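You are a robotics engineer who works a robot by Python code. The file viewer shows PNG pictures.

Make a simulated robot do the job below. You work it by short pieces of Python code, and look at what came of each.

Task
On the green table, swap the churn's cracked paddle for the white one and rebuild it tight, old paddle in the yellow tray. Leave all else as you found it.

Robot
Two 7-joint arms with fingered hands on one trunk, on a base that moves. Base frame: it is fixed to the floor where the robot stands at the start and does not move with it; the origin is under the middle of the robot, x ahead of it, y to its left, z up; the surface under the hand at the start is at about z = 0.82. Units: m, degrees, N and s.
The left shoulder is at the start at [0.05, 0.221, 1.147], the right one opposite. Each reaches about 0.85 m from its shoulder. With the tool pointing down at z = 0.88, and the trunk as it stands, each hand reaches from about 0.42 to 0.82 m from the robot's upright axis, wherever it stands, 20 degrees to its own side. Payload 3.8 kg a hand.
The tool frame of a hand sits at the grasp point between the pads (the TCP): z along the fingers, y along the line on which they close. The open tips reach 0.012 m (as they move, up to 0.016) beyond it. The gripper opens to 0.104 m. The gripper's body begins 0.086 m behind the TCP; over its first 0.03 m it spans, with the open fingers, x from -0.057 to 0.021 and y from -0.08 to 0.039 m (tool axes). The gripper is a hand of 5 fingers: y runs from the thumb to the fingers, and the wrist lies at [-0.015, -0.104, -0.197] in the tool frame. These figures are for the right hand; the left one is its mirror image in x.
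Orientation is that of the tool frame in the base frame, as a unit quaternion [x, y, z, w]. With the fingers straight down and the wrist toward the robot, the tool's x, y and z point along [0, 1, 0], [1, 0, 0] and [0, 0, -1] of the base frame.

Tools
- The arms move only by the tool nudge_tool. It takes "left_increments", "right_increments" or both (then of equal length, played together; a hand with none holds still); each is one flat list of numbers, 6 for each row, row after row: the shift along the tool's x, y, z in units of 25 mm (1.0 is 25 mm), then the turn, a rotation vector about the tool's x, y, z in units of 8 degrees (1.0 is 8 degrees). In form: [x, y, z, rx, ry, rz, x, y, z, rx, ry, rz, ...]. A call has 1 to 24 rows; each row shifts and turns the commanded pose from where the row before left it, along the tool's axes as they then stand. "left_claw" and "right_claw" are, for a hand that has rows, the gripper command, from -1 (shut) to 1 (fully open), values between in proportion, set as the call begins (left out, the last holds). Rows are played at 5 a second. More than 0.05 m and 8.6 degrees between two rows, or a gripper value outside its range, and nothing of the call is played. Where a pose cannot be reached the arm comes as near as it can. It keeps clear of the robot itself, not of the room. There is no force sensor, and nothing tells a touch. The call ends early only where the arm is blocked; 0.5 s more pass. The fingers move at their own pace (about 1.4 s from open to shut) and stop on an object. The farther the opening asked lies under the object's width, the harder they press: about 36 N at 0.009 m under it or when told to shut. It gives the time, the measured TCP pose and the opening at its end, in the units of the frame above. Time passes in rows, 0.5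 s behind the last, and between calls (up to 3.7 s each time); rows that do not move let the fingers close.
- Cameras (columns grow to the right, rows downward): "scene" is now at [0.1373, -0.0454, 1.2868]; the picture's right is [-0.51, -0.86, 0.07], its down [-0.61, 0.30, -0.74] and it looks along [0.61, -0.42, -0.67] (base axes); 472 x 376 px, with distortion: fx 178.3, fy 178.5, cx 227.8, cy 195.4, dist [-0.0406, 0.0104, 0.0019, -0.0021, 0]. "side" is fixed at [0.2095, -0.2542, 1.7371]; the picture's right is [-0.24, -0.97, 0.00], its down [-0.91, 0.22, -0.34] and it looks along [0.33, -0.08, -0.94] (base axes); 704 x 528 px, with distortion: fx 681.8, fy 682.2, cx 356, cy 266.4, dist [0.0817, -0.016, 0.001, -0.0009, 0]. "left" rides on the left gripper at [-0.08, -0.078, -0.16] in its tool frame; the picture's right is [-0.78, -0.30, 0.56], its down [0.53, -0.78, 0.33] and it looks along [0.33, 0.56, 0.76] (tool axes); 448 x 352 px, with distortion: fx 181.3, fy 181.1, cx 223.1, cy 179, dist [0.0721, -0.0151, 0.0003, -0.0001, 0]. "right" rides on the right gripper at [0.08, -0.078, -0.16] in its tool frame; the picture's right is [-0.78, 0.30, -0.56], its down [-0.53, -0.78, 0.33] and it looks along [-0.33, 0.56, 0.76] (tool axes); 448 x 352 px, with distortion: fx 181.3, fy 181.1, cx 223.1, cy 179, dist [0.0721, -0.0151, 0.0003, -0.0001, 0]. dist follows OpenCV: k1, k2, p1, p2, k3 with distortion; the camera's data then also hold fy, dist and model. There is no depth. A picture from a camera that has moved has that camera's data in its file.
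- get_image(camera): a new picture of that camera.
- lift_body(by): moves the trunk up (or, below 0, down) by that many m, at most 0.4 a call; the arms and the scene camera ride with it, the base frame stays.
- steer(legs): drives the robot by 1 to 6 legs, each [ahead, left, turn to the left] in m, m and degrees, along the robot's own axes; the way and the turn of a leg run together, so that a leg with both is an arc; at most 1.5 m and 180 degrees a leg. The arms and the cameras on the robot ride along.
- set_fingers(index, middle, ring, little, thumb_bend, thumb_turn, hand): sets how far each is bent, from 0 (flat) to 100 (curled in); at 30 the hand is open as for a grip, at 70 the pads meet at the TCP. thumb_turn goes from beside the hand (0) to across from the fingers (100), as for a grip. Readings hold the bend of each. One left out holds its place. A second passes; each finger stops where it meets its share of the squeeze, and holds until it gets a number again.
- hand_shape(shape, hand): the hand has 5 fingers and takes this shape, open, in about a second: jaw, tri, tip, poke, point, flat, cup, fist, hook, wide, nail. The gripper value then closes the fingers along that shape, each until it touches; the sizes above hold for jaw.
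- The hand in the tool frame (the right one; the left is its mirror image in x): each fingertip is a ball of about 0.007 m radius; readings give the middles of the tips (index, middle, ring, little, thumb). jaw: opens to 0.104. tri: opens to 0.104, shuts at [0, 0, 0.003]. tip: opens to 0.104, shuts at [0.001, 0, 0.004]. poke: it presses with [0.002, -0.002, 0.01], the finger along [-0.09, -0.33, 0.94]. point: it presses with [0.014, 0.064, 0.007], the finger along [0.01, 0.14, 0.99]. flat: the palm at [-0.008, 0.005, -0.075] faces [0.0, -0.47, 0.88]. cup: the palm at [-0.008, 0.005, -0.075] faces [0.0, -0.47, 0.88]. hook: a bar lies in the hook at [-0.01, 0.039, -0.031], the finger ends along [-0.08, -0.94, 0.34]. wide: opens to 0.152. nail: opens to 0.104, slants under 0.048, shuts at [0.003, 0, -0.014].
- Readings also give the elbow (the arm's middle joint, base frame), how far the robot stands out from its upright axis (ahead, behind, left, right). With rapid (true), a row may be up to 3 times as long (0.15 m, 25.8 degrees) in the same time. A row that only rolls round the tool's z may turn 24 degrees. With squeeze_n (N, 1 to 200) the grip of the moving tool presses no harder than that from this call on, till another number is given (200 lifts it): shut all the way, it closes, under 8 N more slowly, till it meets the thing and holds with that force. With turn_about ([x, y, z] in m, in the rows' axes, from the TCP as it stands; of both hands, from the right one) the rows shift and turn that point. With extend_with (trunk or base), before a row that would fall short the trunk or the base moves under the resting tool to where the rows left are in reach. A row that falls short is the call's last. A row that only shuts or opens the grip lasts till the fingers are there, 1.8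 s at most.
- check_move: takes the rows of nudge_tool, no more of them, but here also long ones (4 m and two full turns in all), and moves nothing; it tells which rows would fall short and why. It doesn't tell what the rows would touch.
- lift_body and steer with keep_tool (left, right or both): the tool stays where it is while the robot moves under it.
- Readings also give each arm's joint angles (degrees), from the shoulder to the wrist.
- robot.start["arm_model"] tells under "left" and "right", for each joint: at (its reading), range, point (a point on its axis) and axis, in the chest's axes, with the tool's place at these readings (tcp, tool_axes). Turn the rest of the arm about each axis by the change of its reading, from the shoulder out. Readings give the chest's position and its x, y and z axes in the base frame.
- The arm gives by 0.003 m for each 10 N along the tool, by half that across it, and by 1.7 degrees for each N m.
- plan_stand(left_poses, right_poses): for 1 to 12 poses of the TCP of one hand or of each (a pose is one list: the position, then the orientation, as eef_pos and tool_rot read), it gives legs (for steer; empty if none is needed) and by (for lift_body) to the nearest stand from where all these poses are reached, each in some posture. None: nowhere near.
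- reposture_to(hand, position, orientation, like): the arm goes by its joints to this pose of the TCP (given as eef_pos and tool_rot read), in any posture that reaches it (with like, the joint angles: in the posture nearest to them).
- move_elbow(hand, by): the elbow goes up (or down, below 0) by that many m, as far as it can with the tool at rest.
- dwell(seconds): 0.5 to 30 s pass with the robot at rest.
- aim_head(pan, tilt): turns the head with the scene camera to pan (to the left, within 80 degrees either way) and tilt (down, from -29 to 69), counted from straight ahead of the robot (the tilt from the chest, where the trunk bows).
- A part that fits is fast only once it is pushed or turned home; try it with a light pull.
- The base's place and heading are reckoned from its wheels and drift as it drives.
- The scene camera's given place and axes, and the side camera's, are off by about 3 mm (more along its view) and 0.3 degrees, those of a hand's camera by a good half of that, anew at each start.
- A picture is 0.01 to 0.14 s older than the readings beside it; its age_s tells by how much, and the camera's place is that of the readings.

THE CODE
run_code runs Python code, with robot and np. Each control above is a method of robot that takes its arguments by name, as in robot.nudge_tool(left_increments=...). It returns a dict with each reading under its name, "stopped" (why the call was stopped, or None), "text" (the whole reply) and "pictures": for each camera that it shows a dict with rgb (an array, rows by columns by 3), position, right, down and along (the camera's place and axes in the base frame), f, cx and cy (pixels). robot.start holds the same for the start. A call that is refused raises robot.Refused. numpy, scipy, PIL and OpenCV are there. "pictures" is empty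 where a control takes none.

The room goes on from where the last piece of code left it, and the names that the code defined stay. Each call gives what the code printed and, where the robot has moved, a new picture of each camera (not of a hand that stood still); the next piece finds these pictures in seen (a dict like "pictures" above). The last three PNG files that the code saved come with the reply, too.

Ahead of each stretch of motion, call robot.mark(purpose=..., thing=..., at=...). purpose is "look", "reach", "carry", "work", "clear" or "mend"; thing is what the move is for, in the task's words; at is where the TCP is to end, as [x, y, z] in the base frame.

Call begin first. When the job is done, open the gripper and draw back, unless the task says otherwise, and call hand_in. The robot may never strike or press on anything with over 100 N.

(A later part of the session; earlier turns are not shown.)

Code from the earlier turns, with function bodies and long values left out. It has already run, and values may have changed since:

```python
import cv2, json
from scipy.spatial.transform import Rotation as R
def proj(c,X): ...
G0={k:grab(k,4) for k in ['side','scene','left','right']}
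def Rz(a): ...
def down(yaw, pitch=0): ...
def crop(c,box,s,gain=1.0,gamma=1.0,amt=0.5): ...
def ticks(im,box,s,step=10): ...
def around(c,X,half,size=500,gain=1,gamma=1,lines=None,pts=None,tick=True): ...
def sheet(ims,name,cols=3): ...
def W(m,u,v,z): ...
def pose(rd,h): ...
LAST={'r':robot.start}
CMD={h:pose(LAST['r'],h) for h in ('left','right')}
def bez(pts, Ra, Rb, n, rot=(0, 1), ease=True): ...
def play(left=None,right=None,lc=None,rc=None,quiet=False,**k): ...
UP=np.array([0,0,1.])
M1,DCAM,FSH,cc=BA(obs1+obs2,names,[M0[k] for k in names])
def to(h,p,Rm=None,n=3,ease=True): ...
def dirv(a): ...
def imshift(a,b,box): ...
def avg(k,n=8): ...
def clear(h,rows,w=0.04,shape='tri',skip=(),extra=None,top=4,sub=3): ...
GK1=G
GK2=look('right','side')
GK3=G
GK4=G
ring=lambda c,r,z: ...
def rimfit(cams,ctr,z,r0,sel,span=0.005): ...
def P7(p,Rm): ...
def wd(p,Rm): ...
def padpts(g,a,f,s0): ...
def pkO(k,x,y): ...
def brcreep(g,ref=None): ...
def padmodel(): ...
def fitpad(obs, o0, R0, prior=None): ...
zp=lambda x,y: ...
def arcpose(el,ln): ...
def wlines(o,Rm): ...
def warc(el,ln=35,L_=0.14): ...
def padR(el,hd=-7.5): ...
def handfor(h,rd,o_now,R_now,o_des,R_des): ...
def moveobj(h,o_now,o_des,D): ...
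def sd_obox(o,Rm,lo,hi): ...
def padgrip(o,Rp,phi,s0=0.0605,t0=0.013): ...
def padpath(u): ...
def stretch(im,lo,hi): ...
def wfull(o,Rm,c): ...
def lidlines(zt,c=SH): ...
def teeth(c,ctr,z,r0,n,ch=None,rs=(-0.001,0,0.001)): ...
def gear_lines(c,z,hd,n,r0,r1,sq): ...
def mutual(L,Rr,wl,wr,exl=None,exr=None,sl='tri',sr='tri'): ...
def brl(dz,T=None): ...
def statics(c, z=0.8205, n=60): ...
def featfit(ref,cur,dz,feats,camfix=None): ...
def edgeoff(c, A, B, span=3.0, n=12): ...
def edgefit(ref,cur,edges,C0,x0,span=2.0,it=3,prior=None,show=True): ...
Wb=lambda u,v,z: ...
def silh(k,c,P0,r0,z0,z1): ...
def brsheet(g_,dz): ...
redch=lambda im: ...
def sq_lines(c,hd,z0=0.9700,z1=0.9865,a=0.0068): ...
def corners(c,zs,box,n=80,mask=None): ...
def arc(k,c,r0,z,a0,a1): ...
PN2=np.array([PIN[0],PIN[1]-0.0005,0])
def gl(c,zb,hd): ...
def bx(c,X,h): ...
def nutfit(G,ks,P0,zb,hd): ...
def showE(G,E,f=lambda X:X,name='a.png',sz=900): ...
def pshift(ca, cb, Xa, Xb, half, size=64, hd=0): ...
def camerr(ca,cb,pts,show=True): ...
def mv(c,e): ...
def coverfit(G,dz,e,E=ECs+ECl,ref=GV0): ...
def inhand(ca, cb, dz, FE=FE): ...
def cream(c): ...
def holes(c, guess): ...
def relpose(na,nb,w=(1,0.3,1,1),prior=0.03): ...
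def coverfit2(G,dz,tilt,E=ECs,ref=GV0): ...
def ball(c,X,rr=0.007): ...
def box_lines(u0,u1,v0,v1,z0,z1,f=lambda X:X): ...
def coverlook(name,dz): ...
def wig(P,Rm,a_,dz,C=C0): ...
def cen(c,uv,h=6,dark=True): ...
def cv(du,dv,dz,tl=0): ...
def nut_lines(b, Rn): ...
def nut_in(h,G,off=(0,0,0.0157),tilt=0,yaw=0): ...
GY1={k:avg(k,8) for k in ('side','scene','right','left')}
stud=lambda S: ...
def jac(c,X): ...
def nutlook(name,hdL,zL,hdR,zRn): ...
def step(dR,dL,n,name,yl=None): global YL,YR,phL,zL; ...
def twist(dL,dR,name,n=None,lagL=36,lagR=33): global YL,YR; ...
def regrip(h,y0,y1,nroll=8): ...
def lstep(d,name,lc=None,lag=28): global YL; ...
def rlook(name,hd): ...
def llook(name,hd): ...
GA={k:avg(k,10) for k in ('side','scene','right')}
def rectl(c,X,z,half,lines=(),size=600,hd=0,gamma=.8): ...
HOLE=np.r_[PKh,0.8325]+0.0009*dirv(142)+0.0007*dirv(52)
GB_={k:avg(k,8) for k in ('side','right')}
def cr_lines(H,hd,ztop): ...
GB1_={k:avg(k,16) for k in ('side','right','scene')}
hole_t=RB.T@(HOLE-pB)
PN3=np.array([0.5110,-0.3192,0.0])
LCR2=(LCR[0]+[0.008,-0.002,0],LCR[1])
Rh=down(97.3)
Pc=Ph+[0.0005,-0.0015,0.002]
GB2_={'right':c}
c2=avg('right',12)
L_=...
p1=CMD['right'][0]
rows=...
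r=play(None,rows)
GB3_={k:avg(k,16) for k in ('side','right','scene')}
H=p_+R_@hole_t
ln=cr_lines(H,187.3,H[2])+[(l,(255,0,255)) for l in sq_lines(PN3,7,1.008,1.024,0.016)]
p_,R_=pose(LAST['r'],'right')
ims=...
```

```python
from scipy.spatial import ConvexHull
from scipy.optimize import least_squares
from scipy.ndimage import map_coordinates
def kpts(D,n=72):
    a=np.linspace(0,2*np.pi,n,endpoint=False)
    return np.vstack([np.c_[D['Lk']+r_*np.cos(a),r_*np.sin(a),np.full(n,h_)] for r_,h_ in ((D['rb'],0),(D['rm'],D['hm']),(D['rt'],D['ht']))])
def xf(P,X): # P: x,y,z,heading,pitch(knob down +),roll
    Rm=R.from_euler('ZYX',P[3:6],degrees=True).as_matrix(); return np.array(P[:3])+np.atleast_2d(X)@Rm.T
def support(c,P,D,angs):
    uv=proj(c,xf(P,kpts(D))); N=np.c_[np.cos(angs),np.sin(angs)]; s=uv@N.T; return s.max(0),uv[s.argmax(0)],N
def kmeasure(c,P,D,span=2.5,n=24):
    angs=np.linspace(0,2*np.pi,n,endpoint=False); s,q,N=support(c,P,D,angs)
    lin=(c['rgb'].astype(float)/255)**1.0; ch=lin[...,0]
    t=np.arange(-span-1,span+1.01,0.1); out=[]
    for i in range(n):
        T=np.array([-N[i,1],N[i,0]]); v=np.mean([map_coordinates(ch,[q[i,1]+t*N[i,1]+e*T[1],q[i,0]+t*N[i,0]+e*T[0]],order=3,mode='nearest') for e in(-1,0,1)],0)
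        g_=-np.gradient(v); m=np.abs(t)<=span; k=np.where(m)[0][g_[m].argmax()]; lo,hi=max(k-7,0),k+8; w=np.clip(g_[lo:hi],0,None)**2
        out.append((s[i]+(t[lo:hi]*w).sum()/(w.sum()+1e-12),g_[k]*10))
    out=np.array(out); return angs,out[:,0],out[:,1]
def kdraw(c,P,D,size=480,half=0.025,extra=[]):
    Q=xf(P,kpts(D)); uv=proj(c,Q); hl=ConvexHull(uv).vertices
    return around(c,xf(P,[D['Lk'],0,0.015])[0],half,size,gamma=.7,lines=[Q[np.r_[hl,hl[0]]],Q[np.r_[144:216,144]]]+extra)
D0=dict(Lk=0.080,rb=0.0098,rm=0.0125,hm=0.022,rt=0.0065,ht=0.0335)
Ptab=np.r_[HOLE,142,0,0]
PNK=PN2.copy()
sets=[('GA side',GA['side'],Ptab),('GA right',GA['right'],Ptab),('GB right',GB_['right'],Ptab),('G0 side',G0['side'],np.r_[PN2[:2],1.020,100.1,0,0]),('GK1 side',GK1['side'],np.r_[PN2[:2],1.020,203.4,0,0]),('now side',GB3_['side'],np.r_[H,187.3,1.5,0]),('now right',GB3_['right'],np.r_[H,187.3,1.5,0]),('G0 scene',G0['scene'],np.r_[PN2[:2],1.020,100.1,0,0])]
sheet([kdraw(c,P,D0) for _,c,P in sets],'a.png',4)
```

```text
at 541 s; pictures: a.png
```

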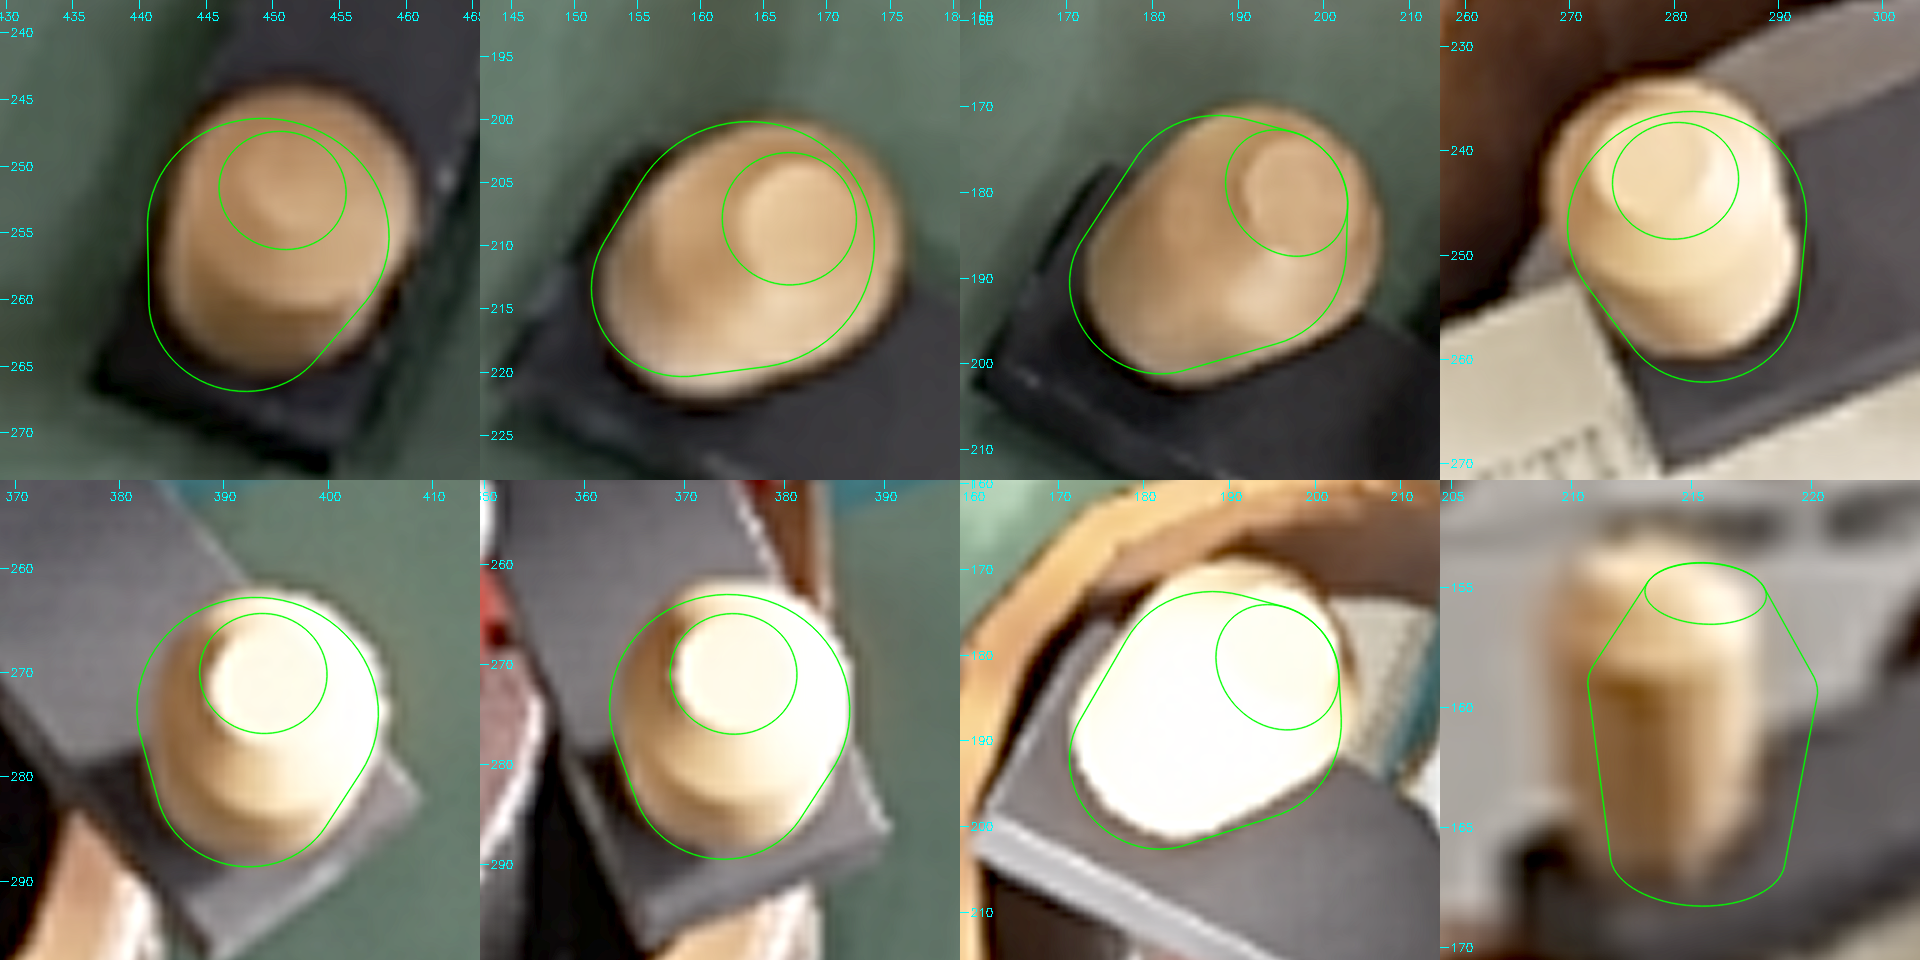

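```python
def shiftc(c,d): c=dict(c); c['position']=np.array(c['position'])+d; return c
def emeas(c,P,A,B,span=2.0):
    a_,b_=xf(P,[A,B]); o,st,m,nn=edgeoff(c,a_,b_,span); return nn,proj(c,(a_+b_)/2)[0]@nn+o,st
DK=['Lk','rb','rm','hm','rt','ht','w','t','a1']
D=dict(Lk=0.078,rb=0.0095,rm=0.012,hm=0.028,rt=0.006,ht=0.0345,w=0.0135,t=0.011,a1=0.0915)
def EDG(D,nm):
    w,t,a1=D['w'],D['t'],D['a1']; s=0.0078
    # +b is the thumb's side (heading+90), -b the fingers' side
    return {'hole':[([-s,-.005,0],[-s,.005,0]),([s,-.005,0],[s,.005,0]),([-.005,s,0],[.005,s,0]),([-.005,-s,0],[.005,-s,0])],
      'side':[([.048,-w,-t],[.060,-w,-t]),([.064,-w,-t],[.074,-w,-t]),([.042,w,0],[.054,w,0]),([a1,-.009,-t],[a1,0.0,-t]),([a1,.003,-t],[a1,.011,-t])],
      'right':[([.045,w,-t],[.060,w,-t]),([.068,w,-t],[.086,w,-t]),([.050,-w,0],[.060,-w,0]),([a1,-.004,-t],[a1,.010,-t]),([.012,-w,0],[.017,-w,0])]}[nm]
Pn=np.r_[H,187.3,1.5,0]; Pt_=Ptab.copy(); PK1=np.r_[PN2[:2],1.020,203.4,0,0]
offs={'GA':np.zeros(3),'GB':np.zeros(3),'now':np.zeros(3)}
def views():
    return [('GAs',GA['side'],Pt_,'hole'),('GAr',shiftc(GA['right'],offs['GA']),Pt_,'hole'),('GBr',shiftc(GB_['right'],offs['GB']),Pt_,None),
            ('K1',GK1['side'],PK1,None),('ns',GB3_['side'],Pn,'side'),('nr',shiftc(GB3_['right'],offs['now']),Pn,'right')]
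def pack(): return np.r_[[D[k]*1e3 for k in DK],Pt_[:2]*1e3,Pt_[3],PK1[:2]*1e3,PK1[3],Pn[:3]*1e3,Pn[3:],offs['GA']*1e3,offs['GB']*1e3,offs['now']*1e3]
def unpack(x):
    for i,k in enumerate(DK): D[k]=x[i]/1e3
    Pt_[:2]=x[9:11]/1e3; Pt_[3]=x[11]; PK1[:2]=x[12:14]/1e3; PK1[3]=x[14]; Pn[:3]=x[15:18]/1e3; Pn[3:]=x[18:21]
    offs['GA']=x[21:24]/1e3; offs['GB']=x[24:27]/1e3; offs['now']=x[27:30]/1e3
x0=pack(); sig=np.r_[3,2,2,4,.5,2,.5,1,2, 3,3,3, 1,1,3, 3,3,1.5,3,4,4, [1]*9]
for it in range(4):
    M_=[]
    for nm,c,P,eg in views():
        M_.append((kmeasure(c,P,D,3.0 if it==0 else 1.5),[emeas(c,P,A,B,2.0 if it==0 else 1.3) for A,B in EDG(D,eg)] if eg else []))
    def res(x,show=False):
        unpack(x); out=[]
        for (nm,c,P,eg),((angs,sm,st),em) in zip(views(),M_):
            a=(support(c,P,D,angs)[0]-sm); a=(a-np.clip(np.median(a),-.3,.3))*np.clip(st/np.median(st),0,1)*0.6
            b=np.array([proj(c,xf(P,(np.array(A)+B)/2))[0]@nn-v for (A,B),(nn,v,_) in zip(EDG(D,eg),em)]) if eg else np.zeros(0)
            if show: print(nm,'knob rms',a.std().round(2),'edges',b.round(2))
            out+=[a,b]
        return np.r_[np.concatenate(out),(x-x0)/sig*0.2]
    o=least_squares(res,pack(),loss='soft_l1',f_scale=0.25); unpack(o.x)
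res(o.x,True)
sd=np.sqrt(np.diag(np.linalg.inv(o.jac.T@o.jac)))*0.2
print({k:round(D[k]*1e3,1) for k in DK}); print('table',Pt_.round(4),'K1',PK1.round(4)); print('now',Pn.round(4),'sd',sd[15:21].round(2)); print({k:(v*1e3).round(1) for k,v in offs.items()})
ims=[kdraw(c,P,D,480,0.03 if not eg or eg=='hole' else 0.045,[(xf(P,[A,B]),(255,0,255)) for A,B in EDG(D,eg)] if eg else []) for nm,c,P,eg in views()]
sheet(ims,'a.png',3)
```

```text
GAs knob rms 0.12 edges [ 0.1  -0.28 -0.28 -0.04]
GAr knob rms 0.11 edges [ 0.02 -0.04  0.14  0.13]
GBr knob rms 0.18 edges []
K1 knob rms 0.16 edges []
ns knob rms 0.14 edges [-0.05 -0.37 -0.07 -0.1   0.51]
nr knob rms 0.34 edges [-0.12  0.82  1.15 -0.11  0.08]
{'Lk': np.float64(78.5), 'rb': np.float64(9.3), 'rm': np.float64(12.2), 'hm': np.float64(26.7), 'rt': np.float64(6.0), 'ht': np.float64(34.5), 'w': np.float64(13.8), 't': np.float64(14.7), 'a1': np.float64(89.7)}
table [  0.5698  -0.5098   0.8325 142.5605   0.       0.    ] K1 [  0.5079  -0.3196   1.02   203.7835   0.       0.    ]
now [ 5.102000e-01 -3.191000e-01  1.048800e+00  1.865688e+02  1.050800e+00
  1.386000e-01] sd [0.59 0.52 1.27 0.44 0.58 0.58]
{'GA': array([ 0.2, -0.9, -0. ]), 'GB': array([-0.6, -1.4, -0.3]), 'now': array([ 0.8, -0.1, -0.2])}
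at 541 s; pictures: a.png
```

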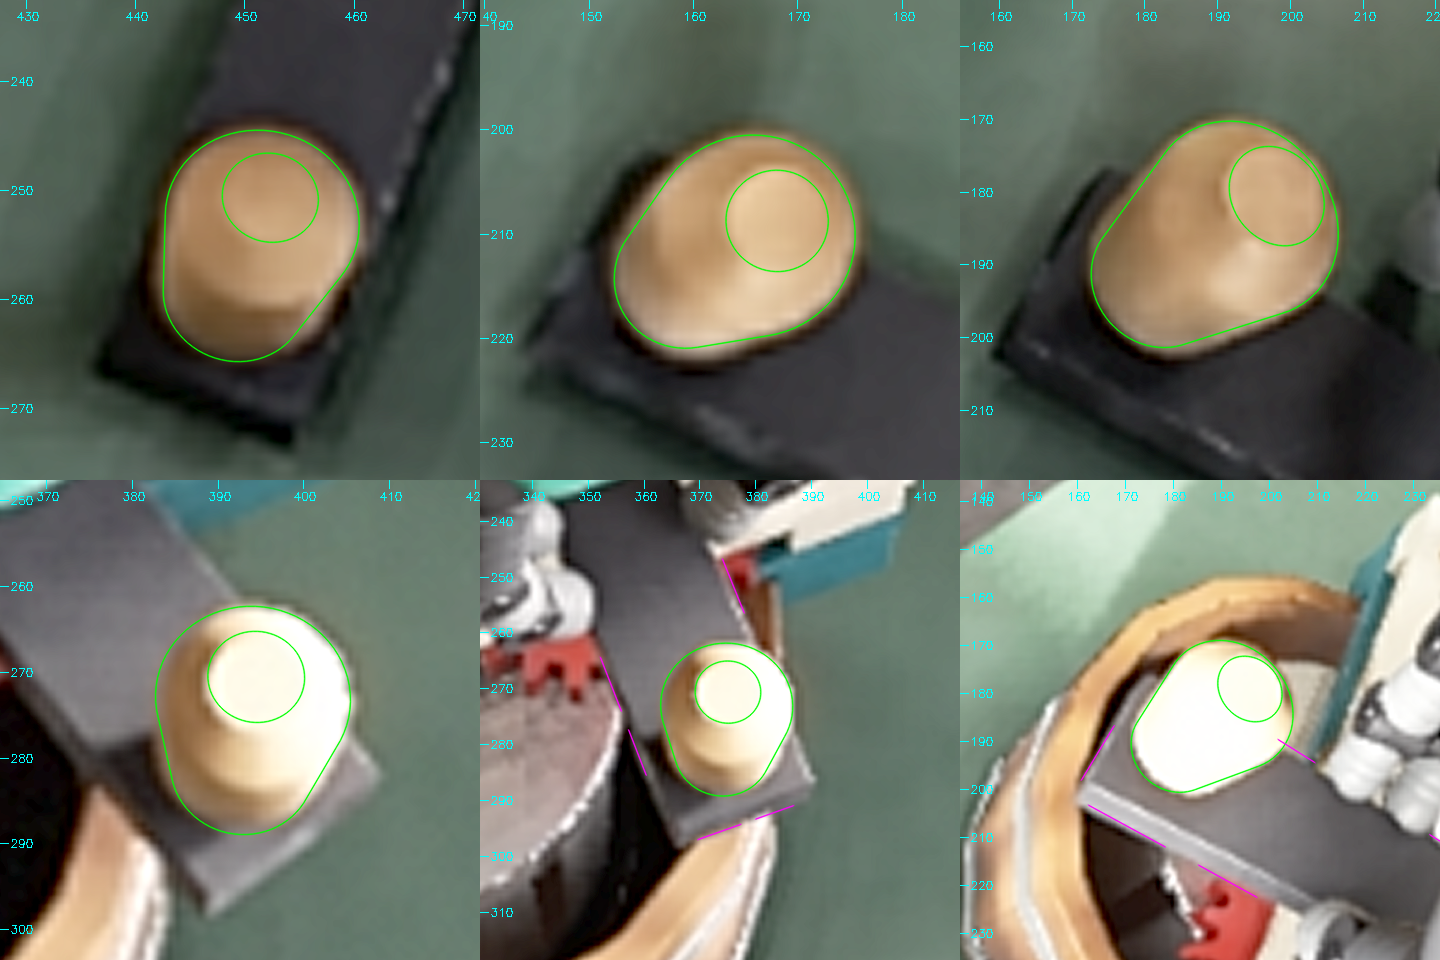

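```python
def circfit(c,C,r0,z,a0,a1,span=2.0,n=14,free_r=False):
    C=np.array(C[:2],float); r_=r0
    for it in range(3):
        ob=[]
        for a in np.linspace(a0,a1,n):
            A_=np.r_[C,z]+r_*dirv(a-6); B_=np.r_[C,z]+r_*dirv(a+6); o,st,m,nn=edgeoff(c,A_,B_,span,4); ob.append((a,nn,proj(c,np.r_[C,z]+r_*dirv(a))[0]@nn+o))
        f=lambda x:np.r_[[proj(c,np.r_[x[:2]/1e3,z]+x[2]/1e3*dirv(a))[0]@nn-v for a,nn,v in ob],(x[2]-r0*1e3)*(0.05 if free_r else 10)]
        o=least_squares(f,np.r_[C*1e3,r_*1e3],loss='soft_l1',f_scale=.2); C=o.x[:2]/1e3; r_=o.x[2]/1e3; span=1.2
    return C.round(5),round(r_,5),o.fun[:-1].std().round(2)
for nm,g in (('GA',GA),('GB_',GB_),('GB1_',GB1_),('GY1',GY1)):
    print(nm,'hub base',circfit(g['side'],PN3,0.0118,0.9913,100,255,free_r=True),circfit(g['side'],PN3,0.012,0.9913,100,255))
for box in ((342,218,356,231),):
    print('GK4->GA pin',imshift(GK4['side']['rgb'],GA['side']['rgb'],box))
ims=[rectl(g['side'],PN3,z,0.018,ln,600) for g,z,ln in ((GB1_,0.9913,[ring(PN3,0.012,0.9913)]),(GB1_,1.008,[ring(PN3,0.012,1.008),sq_lines(PN3,7,1.008,1.008,0.015)[0]]),(GB1_,1.024,[sq_lines(PN3,7,1.024,1.024,0.015)[0],ring(PN3,0.0042,1.024)]))]
ims+=[rectl(g['side'],PN3,z,0.018,(),600) for g,z in ((GB1_,1.024),(GK4,1.024))]
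ims+=[around(GZ1['right'],np.r_[PN3[:2],1.015],0.025,600,gamma=.8,lines=sq_lines(PN2,9,1.008,1.024,0.015)+[ring(PN2,0.012,1.008),ring(PN2,0.012,0.9913),ring(PN2,0.004,1.031)])]
sheet(ims,'a.png',3)
```

```text
GA hub base (array([ 0.51147, -0.3189 ]), np.float64(0.01277), np.float64(0.1)) (array([ 0.51052, -0.31884]), np.float64(0.012), np.float64(0.22))
GB_ hub base (array([ 0.5115, -0.3189]), np.float64(0.0128), np.float64(0.09)) (array([ 0.51052, -0.31885]), np.float64(0.012), np.float64(0.22))
GB1_ hub base (array([ 0.5115 , -0.31891]), np.float64(0.0128), np.float64(0.09)) (array([ 0.51053, -0.31885]), np.float64(0.012), np.float64(0.22))
GY1 hub base (array([ 0.51017, -0.31835]), np.float64(0.01259), np.float64(0.12)) (array([ 0.50942, -0.31836]), np.float64(0.012), np.float64(0.25))
GK4->GA pin (array([-0.45,  0.1 ], dtype=float32), 0.766)
at 541 s; pictures: a.png
```

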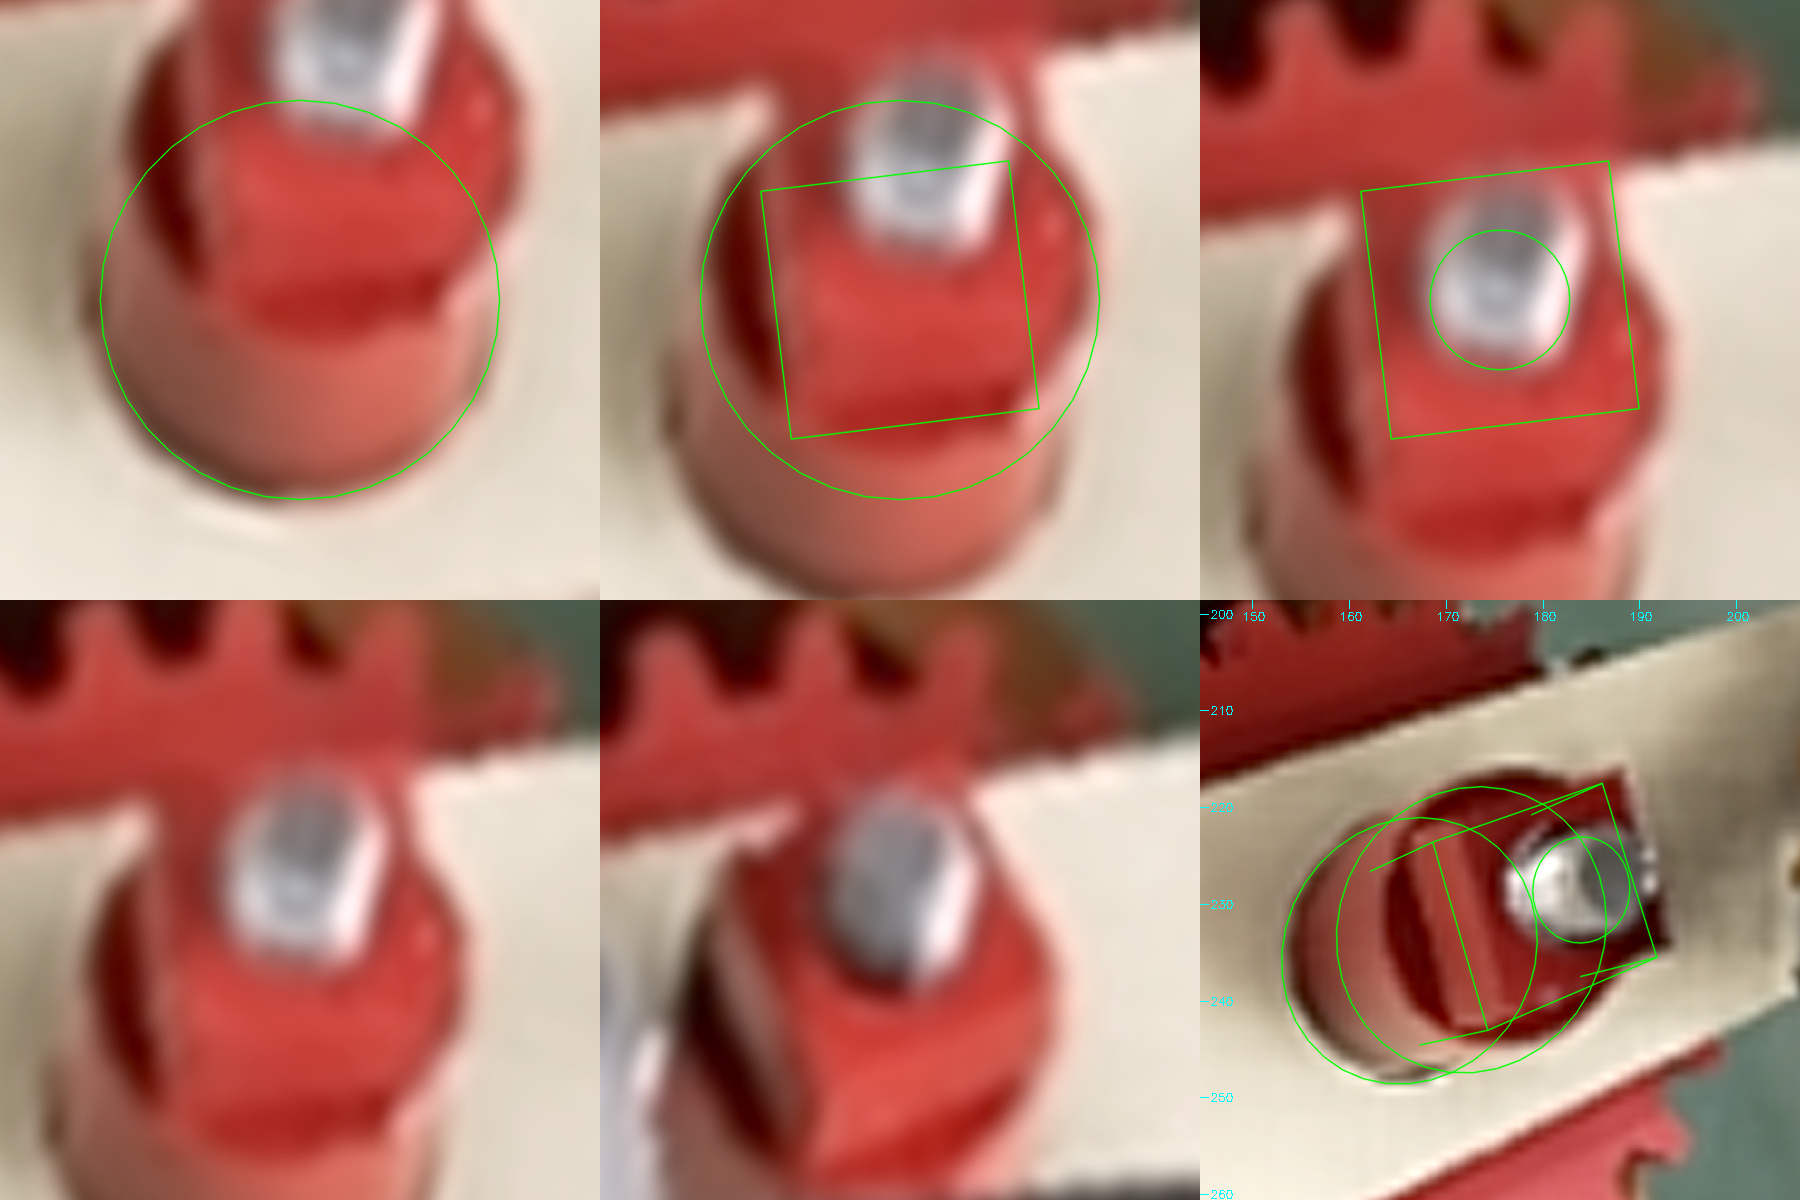

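```python
PN4=np.array([0.5115,-0.3189,0.0])
def crankfit(G,P0,z_sig=1.0,show=True):
    P=np.array(P0,float); x0=np.r_[P[:3]*1e3,P[3:],0,0,0]; x=x0.copy(); sg=np.r_[3,3,z_sig,3,4,4,1,1,1]
    def un(x): return np.r_[x[:3]/1e3,x[3:6]],x[6:]/1e3
    for it in range(4):
        P,of=un(x); V=[(G['side'],'side',0),(G['right'],'right',1)]
        M_=[(kmeasure(shiftc(c,of*k),P,D,3.0 if it==0 else 1.5),[emeas(shiftc(c,of*k),P,A,B,2.0 if it==0 else 1.3) for A,B in EDG(D,eg)]) for c,eg,k in V]
        def res(y):
            P,of=un(y); out=[]
            for (c,eg,k),((angs,sm,st),em) in zip(V,M_):
                c=shiftc(c,of*k); a=(support(c,P,D,angs)[0]-sm); a=(a-np.clip(np.median(a),-.3,.3))*np.clip(st/np.median(st),0,1)*0.6
                out+=[a,np.array([proj(c,xf(P,(np.array(A)+B)/2))[0]@nn-v for (A,B),(nn,v,_) in zip(EDG(D,eg),em)])]
            return np.r_[np.concatenate(out),(y-x0)/sg*0.2]
        x=least_squares(res,x,loss='soft_l1',f_scale=0.25).x
    P,of=un(x); hb=xf(P,[0,0,-0.012])[0]
    print('crank',P[:3].round(4).tolist(),P[3:].round(1).tolist(),'cam off',(of*1e3).round(1),'hole bottom - pin mm',((hb-PN4)[:2]*1e3).round(2),'z',hb[2].round(4))
    if show: sheet([kdraw(shiftc(G[k],of*j),P,D,800,0.06,[(xf(P,[A,B]),(255,0,255)) for A,B in EDG(D,k)]) for j,k in enumerate(('side','right'))],'a.png',2)
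    return P
P3=crankfit(GB3_,np.r_[H,187.3,1.5,0],show=False)
p,Rm=moveobj('right',H,H+[0.0009,0.0002,-0.009],Rz(0.5))
r=play(None,to('right',p,Rm,4))
GB4_={k:avg(k,16) for k in ('side','right','scene')}
p_,R_=pose(r,'right'); H4=p_+R_@hole_t; print(H4.round(4))
P4=crankfit(GB4_,np.r_[P3[:2]+[0.0009,0.0002],(H4[2]+H[2]-0.009)/2,P3[3]+.5,P3[4:]])
```

```text
crank [0.5103, -0.3191, 1.0485] [186.6, 1.0, 0.1] cam off [ 0.9 -0.2 -0.3] hole bottom - pin mm [-1.   -0.18] z 1.0365
t 542.6 stopped None
  right cmd [ 0.4803 -0.3236  1.0421] err mm [-0.   2.4 -0.7] deg [-0.2  0.1 -0.5] open 0.0219 q [98, 59, -95, 87, 128, -77, -74] tips [0.0081, 0.0172, 0.0039] [-0.0001, -0.0196, 0.003]
[ 0.5124 -0.3184  1.0407]
crank [0.5102, -0.3189, 1.0407] [187.2, 0.7, 0.2] cam off [-0.  -0.8 -0.9] hole bottom - pin mm [-1.11  0.01] z 1.0287
at 543 s; pictures: scene, right, side, a.png
```

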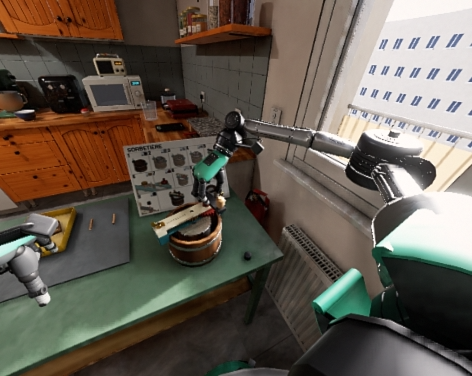

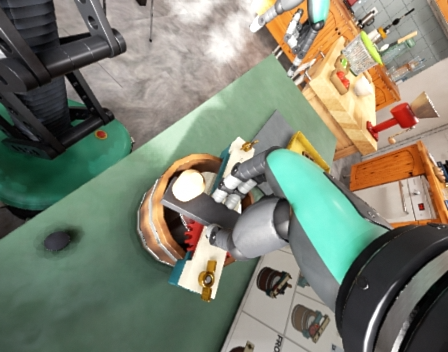

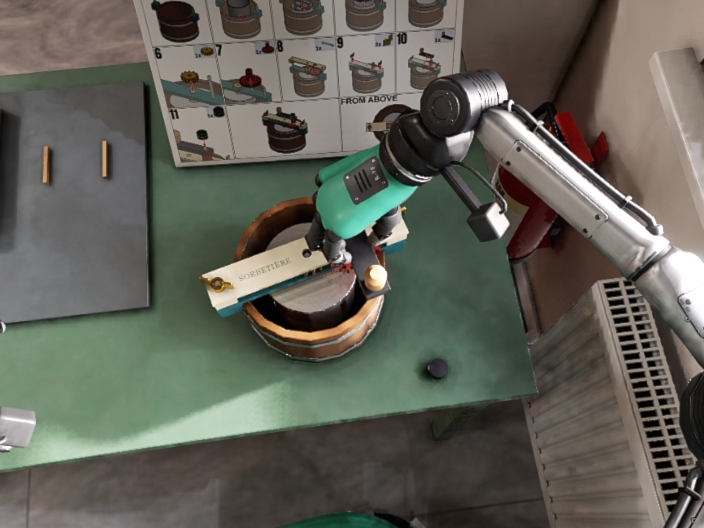

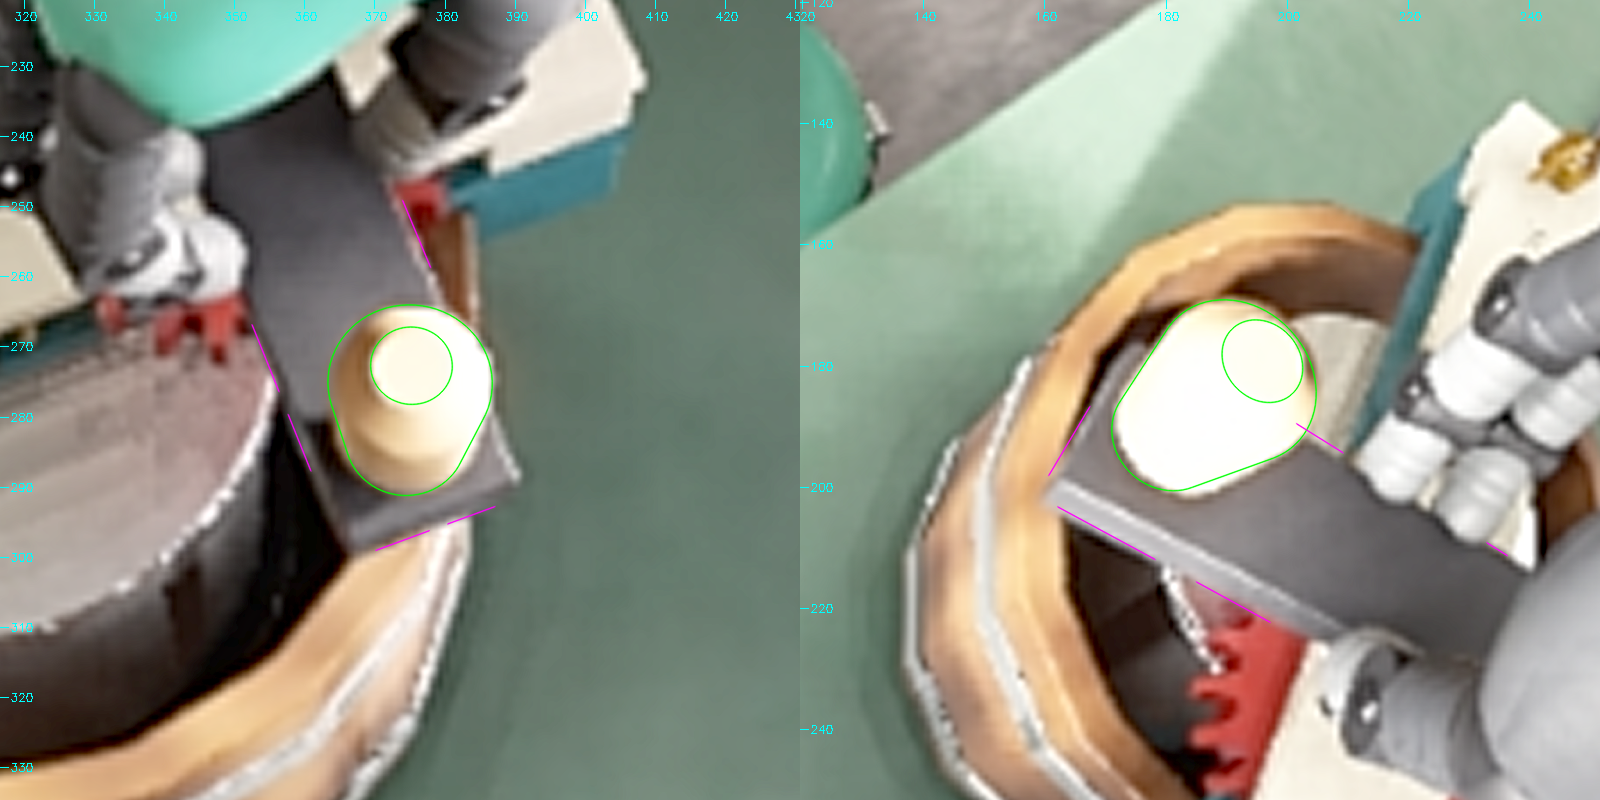

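```python
def Wc(m,u,v,z): return W(dict(cx=m[0],cy=m[1],th=m[2]),u,v,z)
zc=0.9913; hw=0.0192; hl=0.1222
ES=[((-.09,hw,zc),(-.05,hw,zc)),((-.045,hw,zc),(-.01,hw,zc)),((.075,hw,zc),(.11,hw,zc)),((hl,-.012,zc),(hl,.0,zc)),((-hl,-.015,zc),(-hl,.0,zc)),((-.09,-hw,0.9825),(-.05,-hw,0.9825)),((-.045,-hw,0.9825),(-.015,-hw,0.9825))]
def coverfit(c,m0):
    m=np.array(m0,float)
    for it in range(3):
        ob=[]
        for A,B in ES:
            a_,b_=Wc(m,*A),Wc(m,*B); o,st,_,nn=edgeoff(c,a_,b_,2.5 if it==0 else 1.2); ob.append(((np.array(A)+B)/2,nn,proj(c,(a_+b_)/2)[0]@nn+o))
        o=least_squares(lambda x:[proj(c,Wc([x[0]/1e3,x[1]/1e3,x[2]],*M))[0]@nn-v for M,nn,v in ob],[m[0]*1e3,m[1]*1e3,m[2]]); m=np.r_[o.x[:2]/1e3,o.x[2]]
    print('cover',m.round(4),o.fun.round(2)); return m
mC=coverfit(GB1_['side'],[0.5038,-0.2655,8.2]); m0=coverfit(GY1['side'],[0.501,-0.2654,10.13])
print('pin from cover',Wc(mC,0.054,0,0),Wc(m0,0.054,0,0))
ln=[np.array([Wc(mC,u,v,zc) for u,v in ((-hl,-hw),(hl,-hw),(hl,hw),(-hl,hw),(-hl,-hw))])]+[ring(Wc(mC,s*0.108,0,0),0.003,1.0006) for s in(-1,1)]
c=GB4_['right']
sheet([around(c,Wc(mC,0.1,0,zc),0.04,640,gamma=1,lines=ln),around(c,Wc(mC,-0.1,0,zc),0.04,640,gamma=1,lines=ln),around(GB1_['side'],Wc(mC,0.1,0,zc),0.04,640,gamma=1,lines=ln)],'a.png',3)
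```

```text
cover [ 0.5038 -0.2655  8.5783] [ 0.71  0.4   0.07  0.3  -0.27 -0.47 -0.69]
cover [ 0.5011 -0.2651 10.3176] [ 0.72  0.4   0.06  0.31 -0.28 -0.49 -0.67]
pin from cover [ 0.51189503 -0.31892284  0.        ] [ 0.51078975 -0.31825518  0.        ]
at 543 s; pictures: a.png
```

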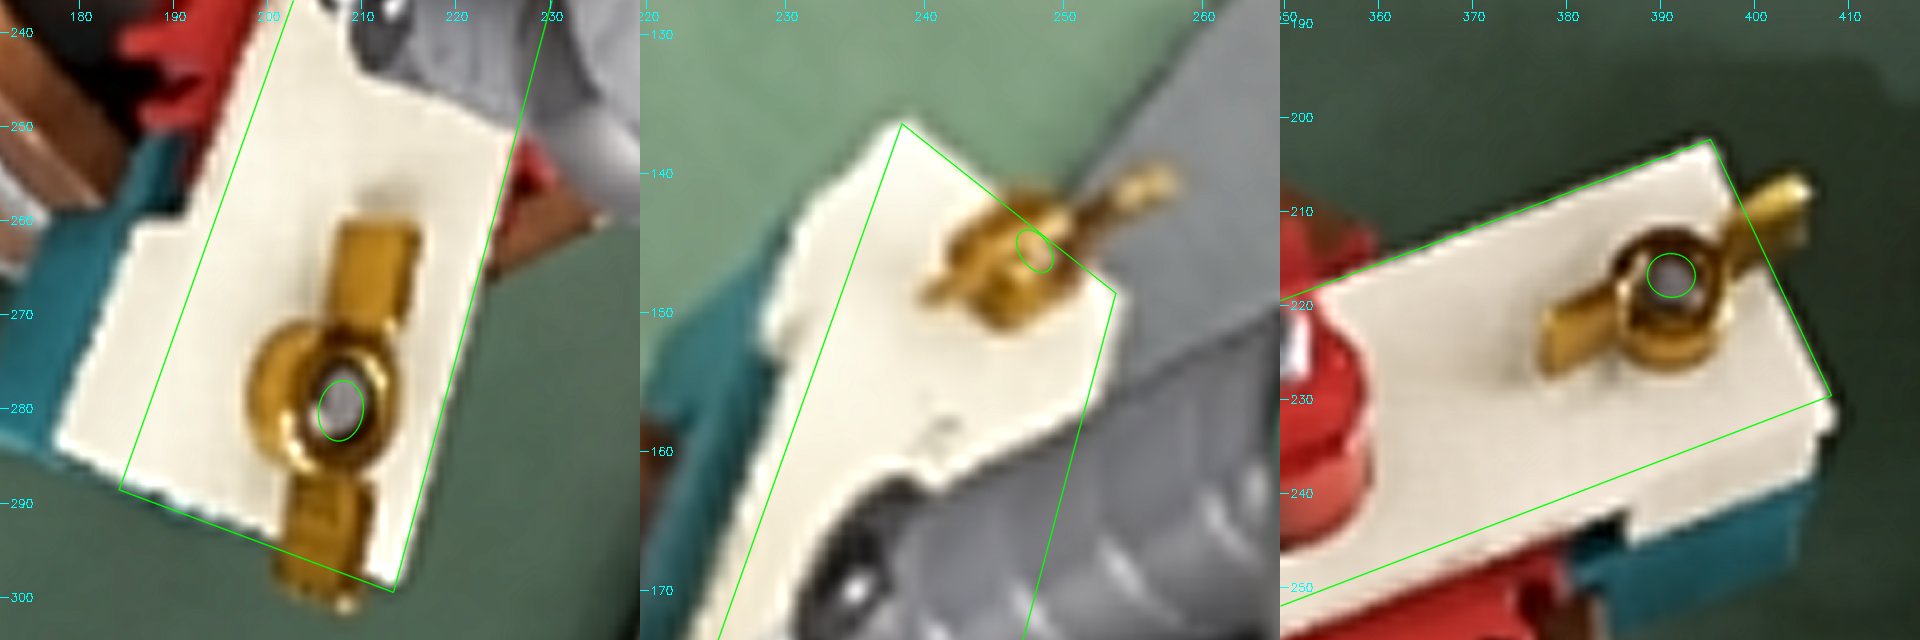

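```python
def crstep(rows,name,prev,Pp,dz):
    r=play(None,rows); G={k:avg(k,12) for k in ('side','right')}; globals()[name]=G
    print(r['right_fingertips'])
    for b in ((168,165,208,204),(166,196,206,222)):
        try: print('in hand',imshift(prev['right']['rgb'],G['right']['rgb'],b))
        except Exception: print('fail')
    p_,R_=pose(r,'right'); Hh=p_+R_@hole_t; print(Hh.round(4))
    return crankfit(G,np.r_[Pp[:2],(Hh[2]+Pp[2]+dz)/2,Pp[3:]])
p=CMD['right'][0]; Rm=CMD['right'][1]
rows=[(p+[0.001,0,-z],Rm) for z in (0.001,0.0025,0.004,0.005,0.006)]
P5=crstep(rows,'GB5_',GB4_,P4,-0.006)
```

```text
t 543.8 stopped None
  right cmd [ 0.4813 -0.3236  1.0361] err mm [-1.5  1.7 -1.4] deg [-0.1  0.1 -0.5] open 0.0217 q [97, 58, -95, 87, 127, -76, -74] tips [0.0081, 0.0172, 0.0039] [-0.0001, -0.0196, 0.003]
[[0.0081, 0.0172, 0.0039], [-0.0083, 0.0172, 0.0022], [-0.0256, -0.0048, -0.0647], [-0.0373, -0.0063, -0.0694], [-0.0001, -0.0196, 0.003]]
in hand (array([-1.89,  0.15], dtype=float32), 0.977)
in hand (array([-0.36,  0.16], dtype=float32), 0.96)
[ 0.5119 -0.3191  1.034 ]
crank [0.5106, -0.319, 1.0369] [186.8, 4.2, -0.2] cam off [ 0.1 -3.3 -1.3] hole bottom - pin mm [-0.01  0.09] z 1.0249
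at 544 s; pictures: scene, right, side, a.png
```

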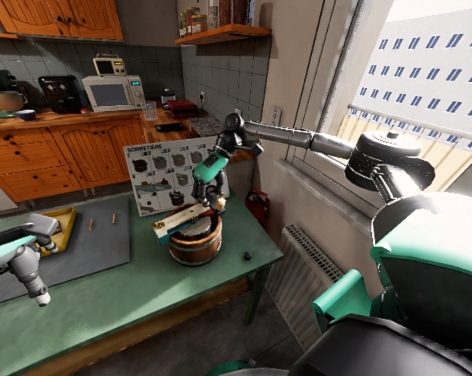

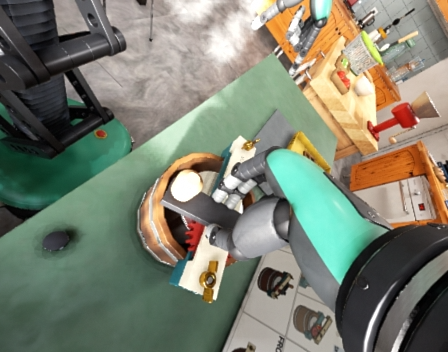

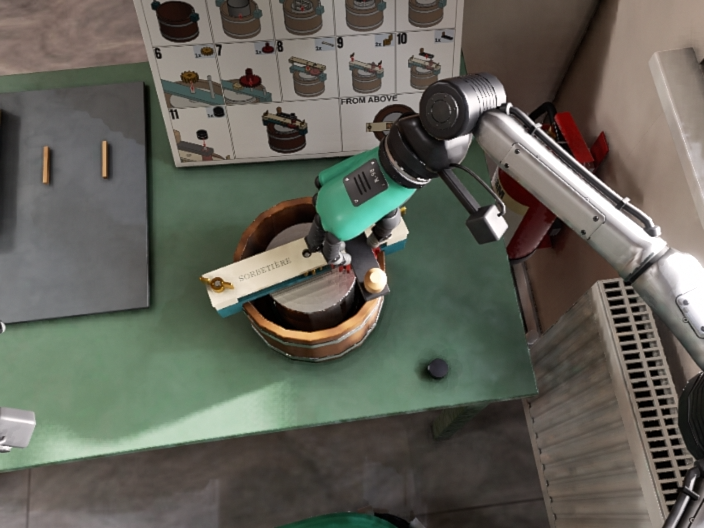

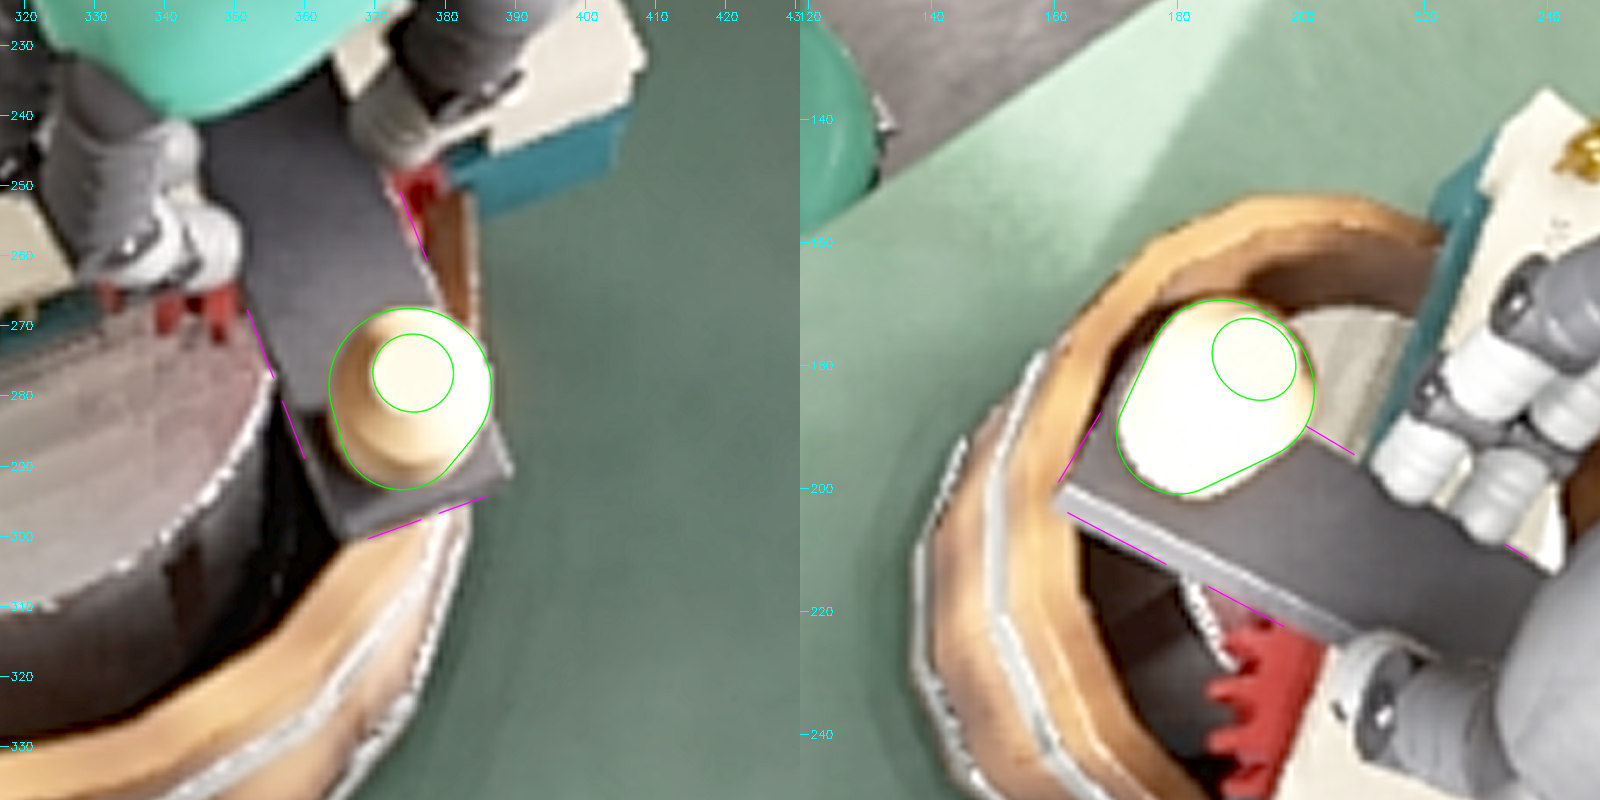

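```python
# in-hand pose from the hand camera alone: everything in the frame of the 'table' picture
cT=shiftc(GB1_['right'],np.zeros(3))
def fit_table():
    P=Pt_.copy(); of=np.array([-0.0006,-0.0014,-0.0003]); x0=np.r_[P[:2]*1e3,P[3],of*1e3]; x=x0.copy()
    for it in range(3):
        P[:2]=x[:2]/1e3; P[3]=x[2]; of=x[3:]/1e3
        Ms=kmeasure(GB1_['side'],P,D,1.5); Mr=kmeasure(shiftc(cT,of),P,D,1.5)
        def res(y):
            Q=P.copy(); Q[:2]=y[:2]/1e3; Q[3]=y[2]
            a=support(GB1_['side'],Q,D,Ms[0])[0]-Ms[1]; b=support(shiftc(cT,y[3:]/1e3),Q,D,Mr[0])[0]-Mr[1]
            return np.r_[a-np.median(a),b-np.median(b),(y-x0)/[.7,.7,.5,1,1,1]*.2]
        x=least_squares(res,x,loss='soft_l1',f_scale=.25).x
    P[:2]=x[:2]/1e3; P[3]=x[2]; return P,x[3:]/1e3
PT,ofT=fit_table(); print(PT.round(4),ofT.round(4)); cT=shiftc(cT,ofT)
GRIP=np.array([0.0322,0,-0.002])
def relpose(P,y):
    R0=R.from_euler('ZYX',P[3:6],degrees=True); R1=R0*R.from_euler('ZYX',y[3:6],degrees=True)
    g=P[:3]+R0.apply(GRIP+y[:3]/1e3); return np.r_[g-R1.apply(GRIP),R1.as_euler('ZYX',degrees=True)]
def EH(): 
    w,t,a1=0.0135,0.012,0.091
    return [([.045,w,-t],[.058,w,-t]),([.068,w,-t],[.086,w,-t]),([.050,w,0],[.086,w,0]),([.050,-w,0],[.056,-w,0]),([a1,.0,-t],[a1,.011,-t]),([.012,-w,0],[.017,-w,0])]
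def inhand(ca,cb,Pa,use_e=True,tsig=0.6):
    a=dict(cT); a['rgb']=ca['rgb']; b=dict(cT); b['rgb']=cb['rgb']
    Ma=kmeasure(a,Pa,D,1.8); ba=Ma[1]-support(a,Pa,D,Ma[0])[0]; y=np.zeros(6)
    ea=[emeas(a,Pa,A,B,1.5) for A,B in EH()]; eb0=[v-proj(a,xf(Pa,(np.array(A)+B)/2))[0]@nn for (A,B),(nn,v,_) in zip(EH(),ea)]
    for it in range(4):
        Pb=relpose(Pa,y); Mb=kmeasure(b,Pb,D,2.8 if it==0 else 1.8); eb=[emeas(b,Pb,A,B,1.5) for A,B in EH()]
        wt=np.clip(np.minimum(Ma[2]/np.median(Ma[2]),Mb[2]/np.median(Mb[2])),0,1)
        def res(z):
            Q=relpose(Pa,z); k=(support(b,Q,D,Mb[0])[0]+ba-Mb[1]); k=(k-np.median(k))*wt
            e=np.array([proj(b,xf(Q,(np.array(A)+B)/2))[0]@nn+b0-v for (A,B),(nn,v,_),b0 in zip(EH(),eb,eb0)])*(0.7 if use_e else 0)
            return np.r_[k,e,z/np.array([tsig]*3+[2,5,5])*0.12]
        o=least_squares(res,y,loss='soft_l1',f_scale=.12); y=o.x
    print('d(a,b,z) mm',y[:3].round(2),'yaw,droop,roll',y[3:].round(2),'rms',o.fun[:24].std().round(2),o.fun[24:30].round(2)); return relpose(Pa,y)
Q2=inhand(GB1_['right'],GB2_['right'],PT); Q3=inhand(GB2_['right'],GB3_['right'],Q2); Q4=inhand(GB3_['right'],GB4_['right'],Q3); Q5=inhand(GB4_['right'],GB5_['right'],Q4)
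for Q in (PT,Q2,Q3,Q4,Q5): print((xf(Q,[0,0,-.012])[0]-xf(PT,[0,0,-.012])[0])@np.array([dirv(142),dirv(232),UP]).T*1e3,Q[3:].round(2))
```

```text
[  0.5701  -0.5097   0.8325 142.3447   0.       0.    ] [-0.0008 -0.0016  0.    ]
d(a,b,z) mm [-0.42 -0.47 -2.36] yaw,droop,roll [-1.94  2.6  -1.21] rms 0.29 [-0.08 -0.45 -0.37 -0.14  0.71  0.18]
d(a,b,z) mm [0.01 0.42 0.29] yaw,droop,roll [-0.67  0.33 -1.43] rms 0.35 [ 0.11 -0.08  0.27 -0.12 -0.53 -0.02]
d(a,b,z) mm [0.1  0.   0.18] yaw,droop,roll [ 0.15 -0.08 -0.05] rms 0.19 [ 0.01 -0.02 -0.    0.07 -0.9  -0.07]
d(a,b,z) mm [ 0.39 -0.07 -0.19] yaw,droop,roll [ 0.08  2.8  -0.56] rms 0.21 [ 0.07  0.   -0.1  -0.04  0.4   0.01]
[0. 0. 0.] [142.34   0.     0.  ]
[-0.83412811  0.41542118 -0.89049953] [140.41   2.6   -1.21]
[-0.84562373  0.97727669 -0.4181447 ] [139.72   2.92  -2.67]
[-0.72980508  0.89061923 -0.28570689] [139.88   2.85  -2.72]
[-0.72089896  0.74890245  1.11803352] [139.82   5.65  -3.28]
at 544 s; pictures: none, as the robot has not moved
```

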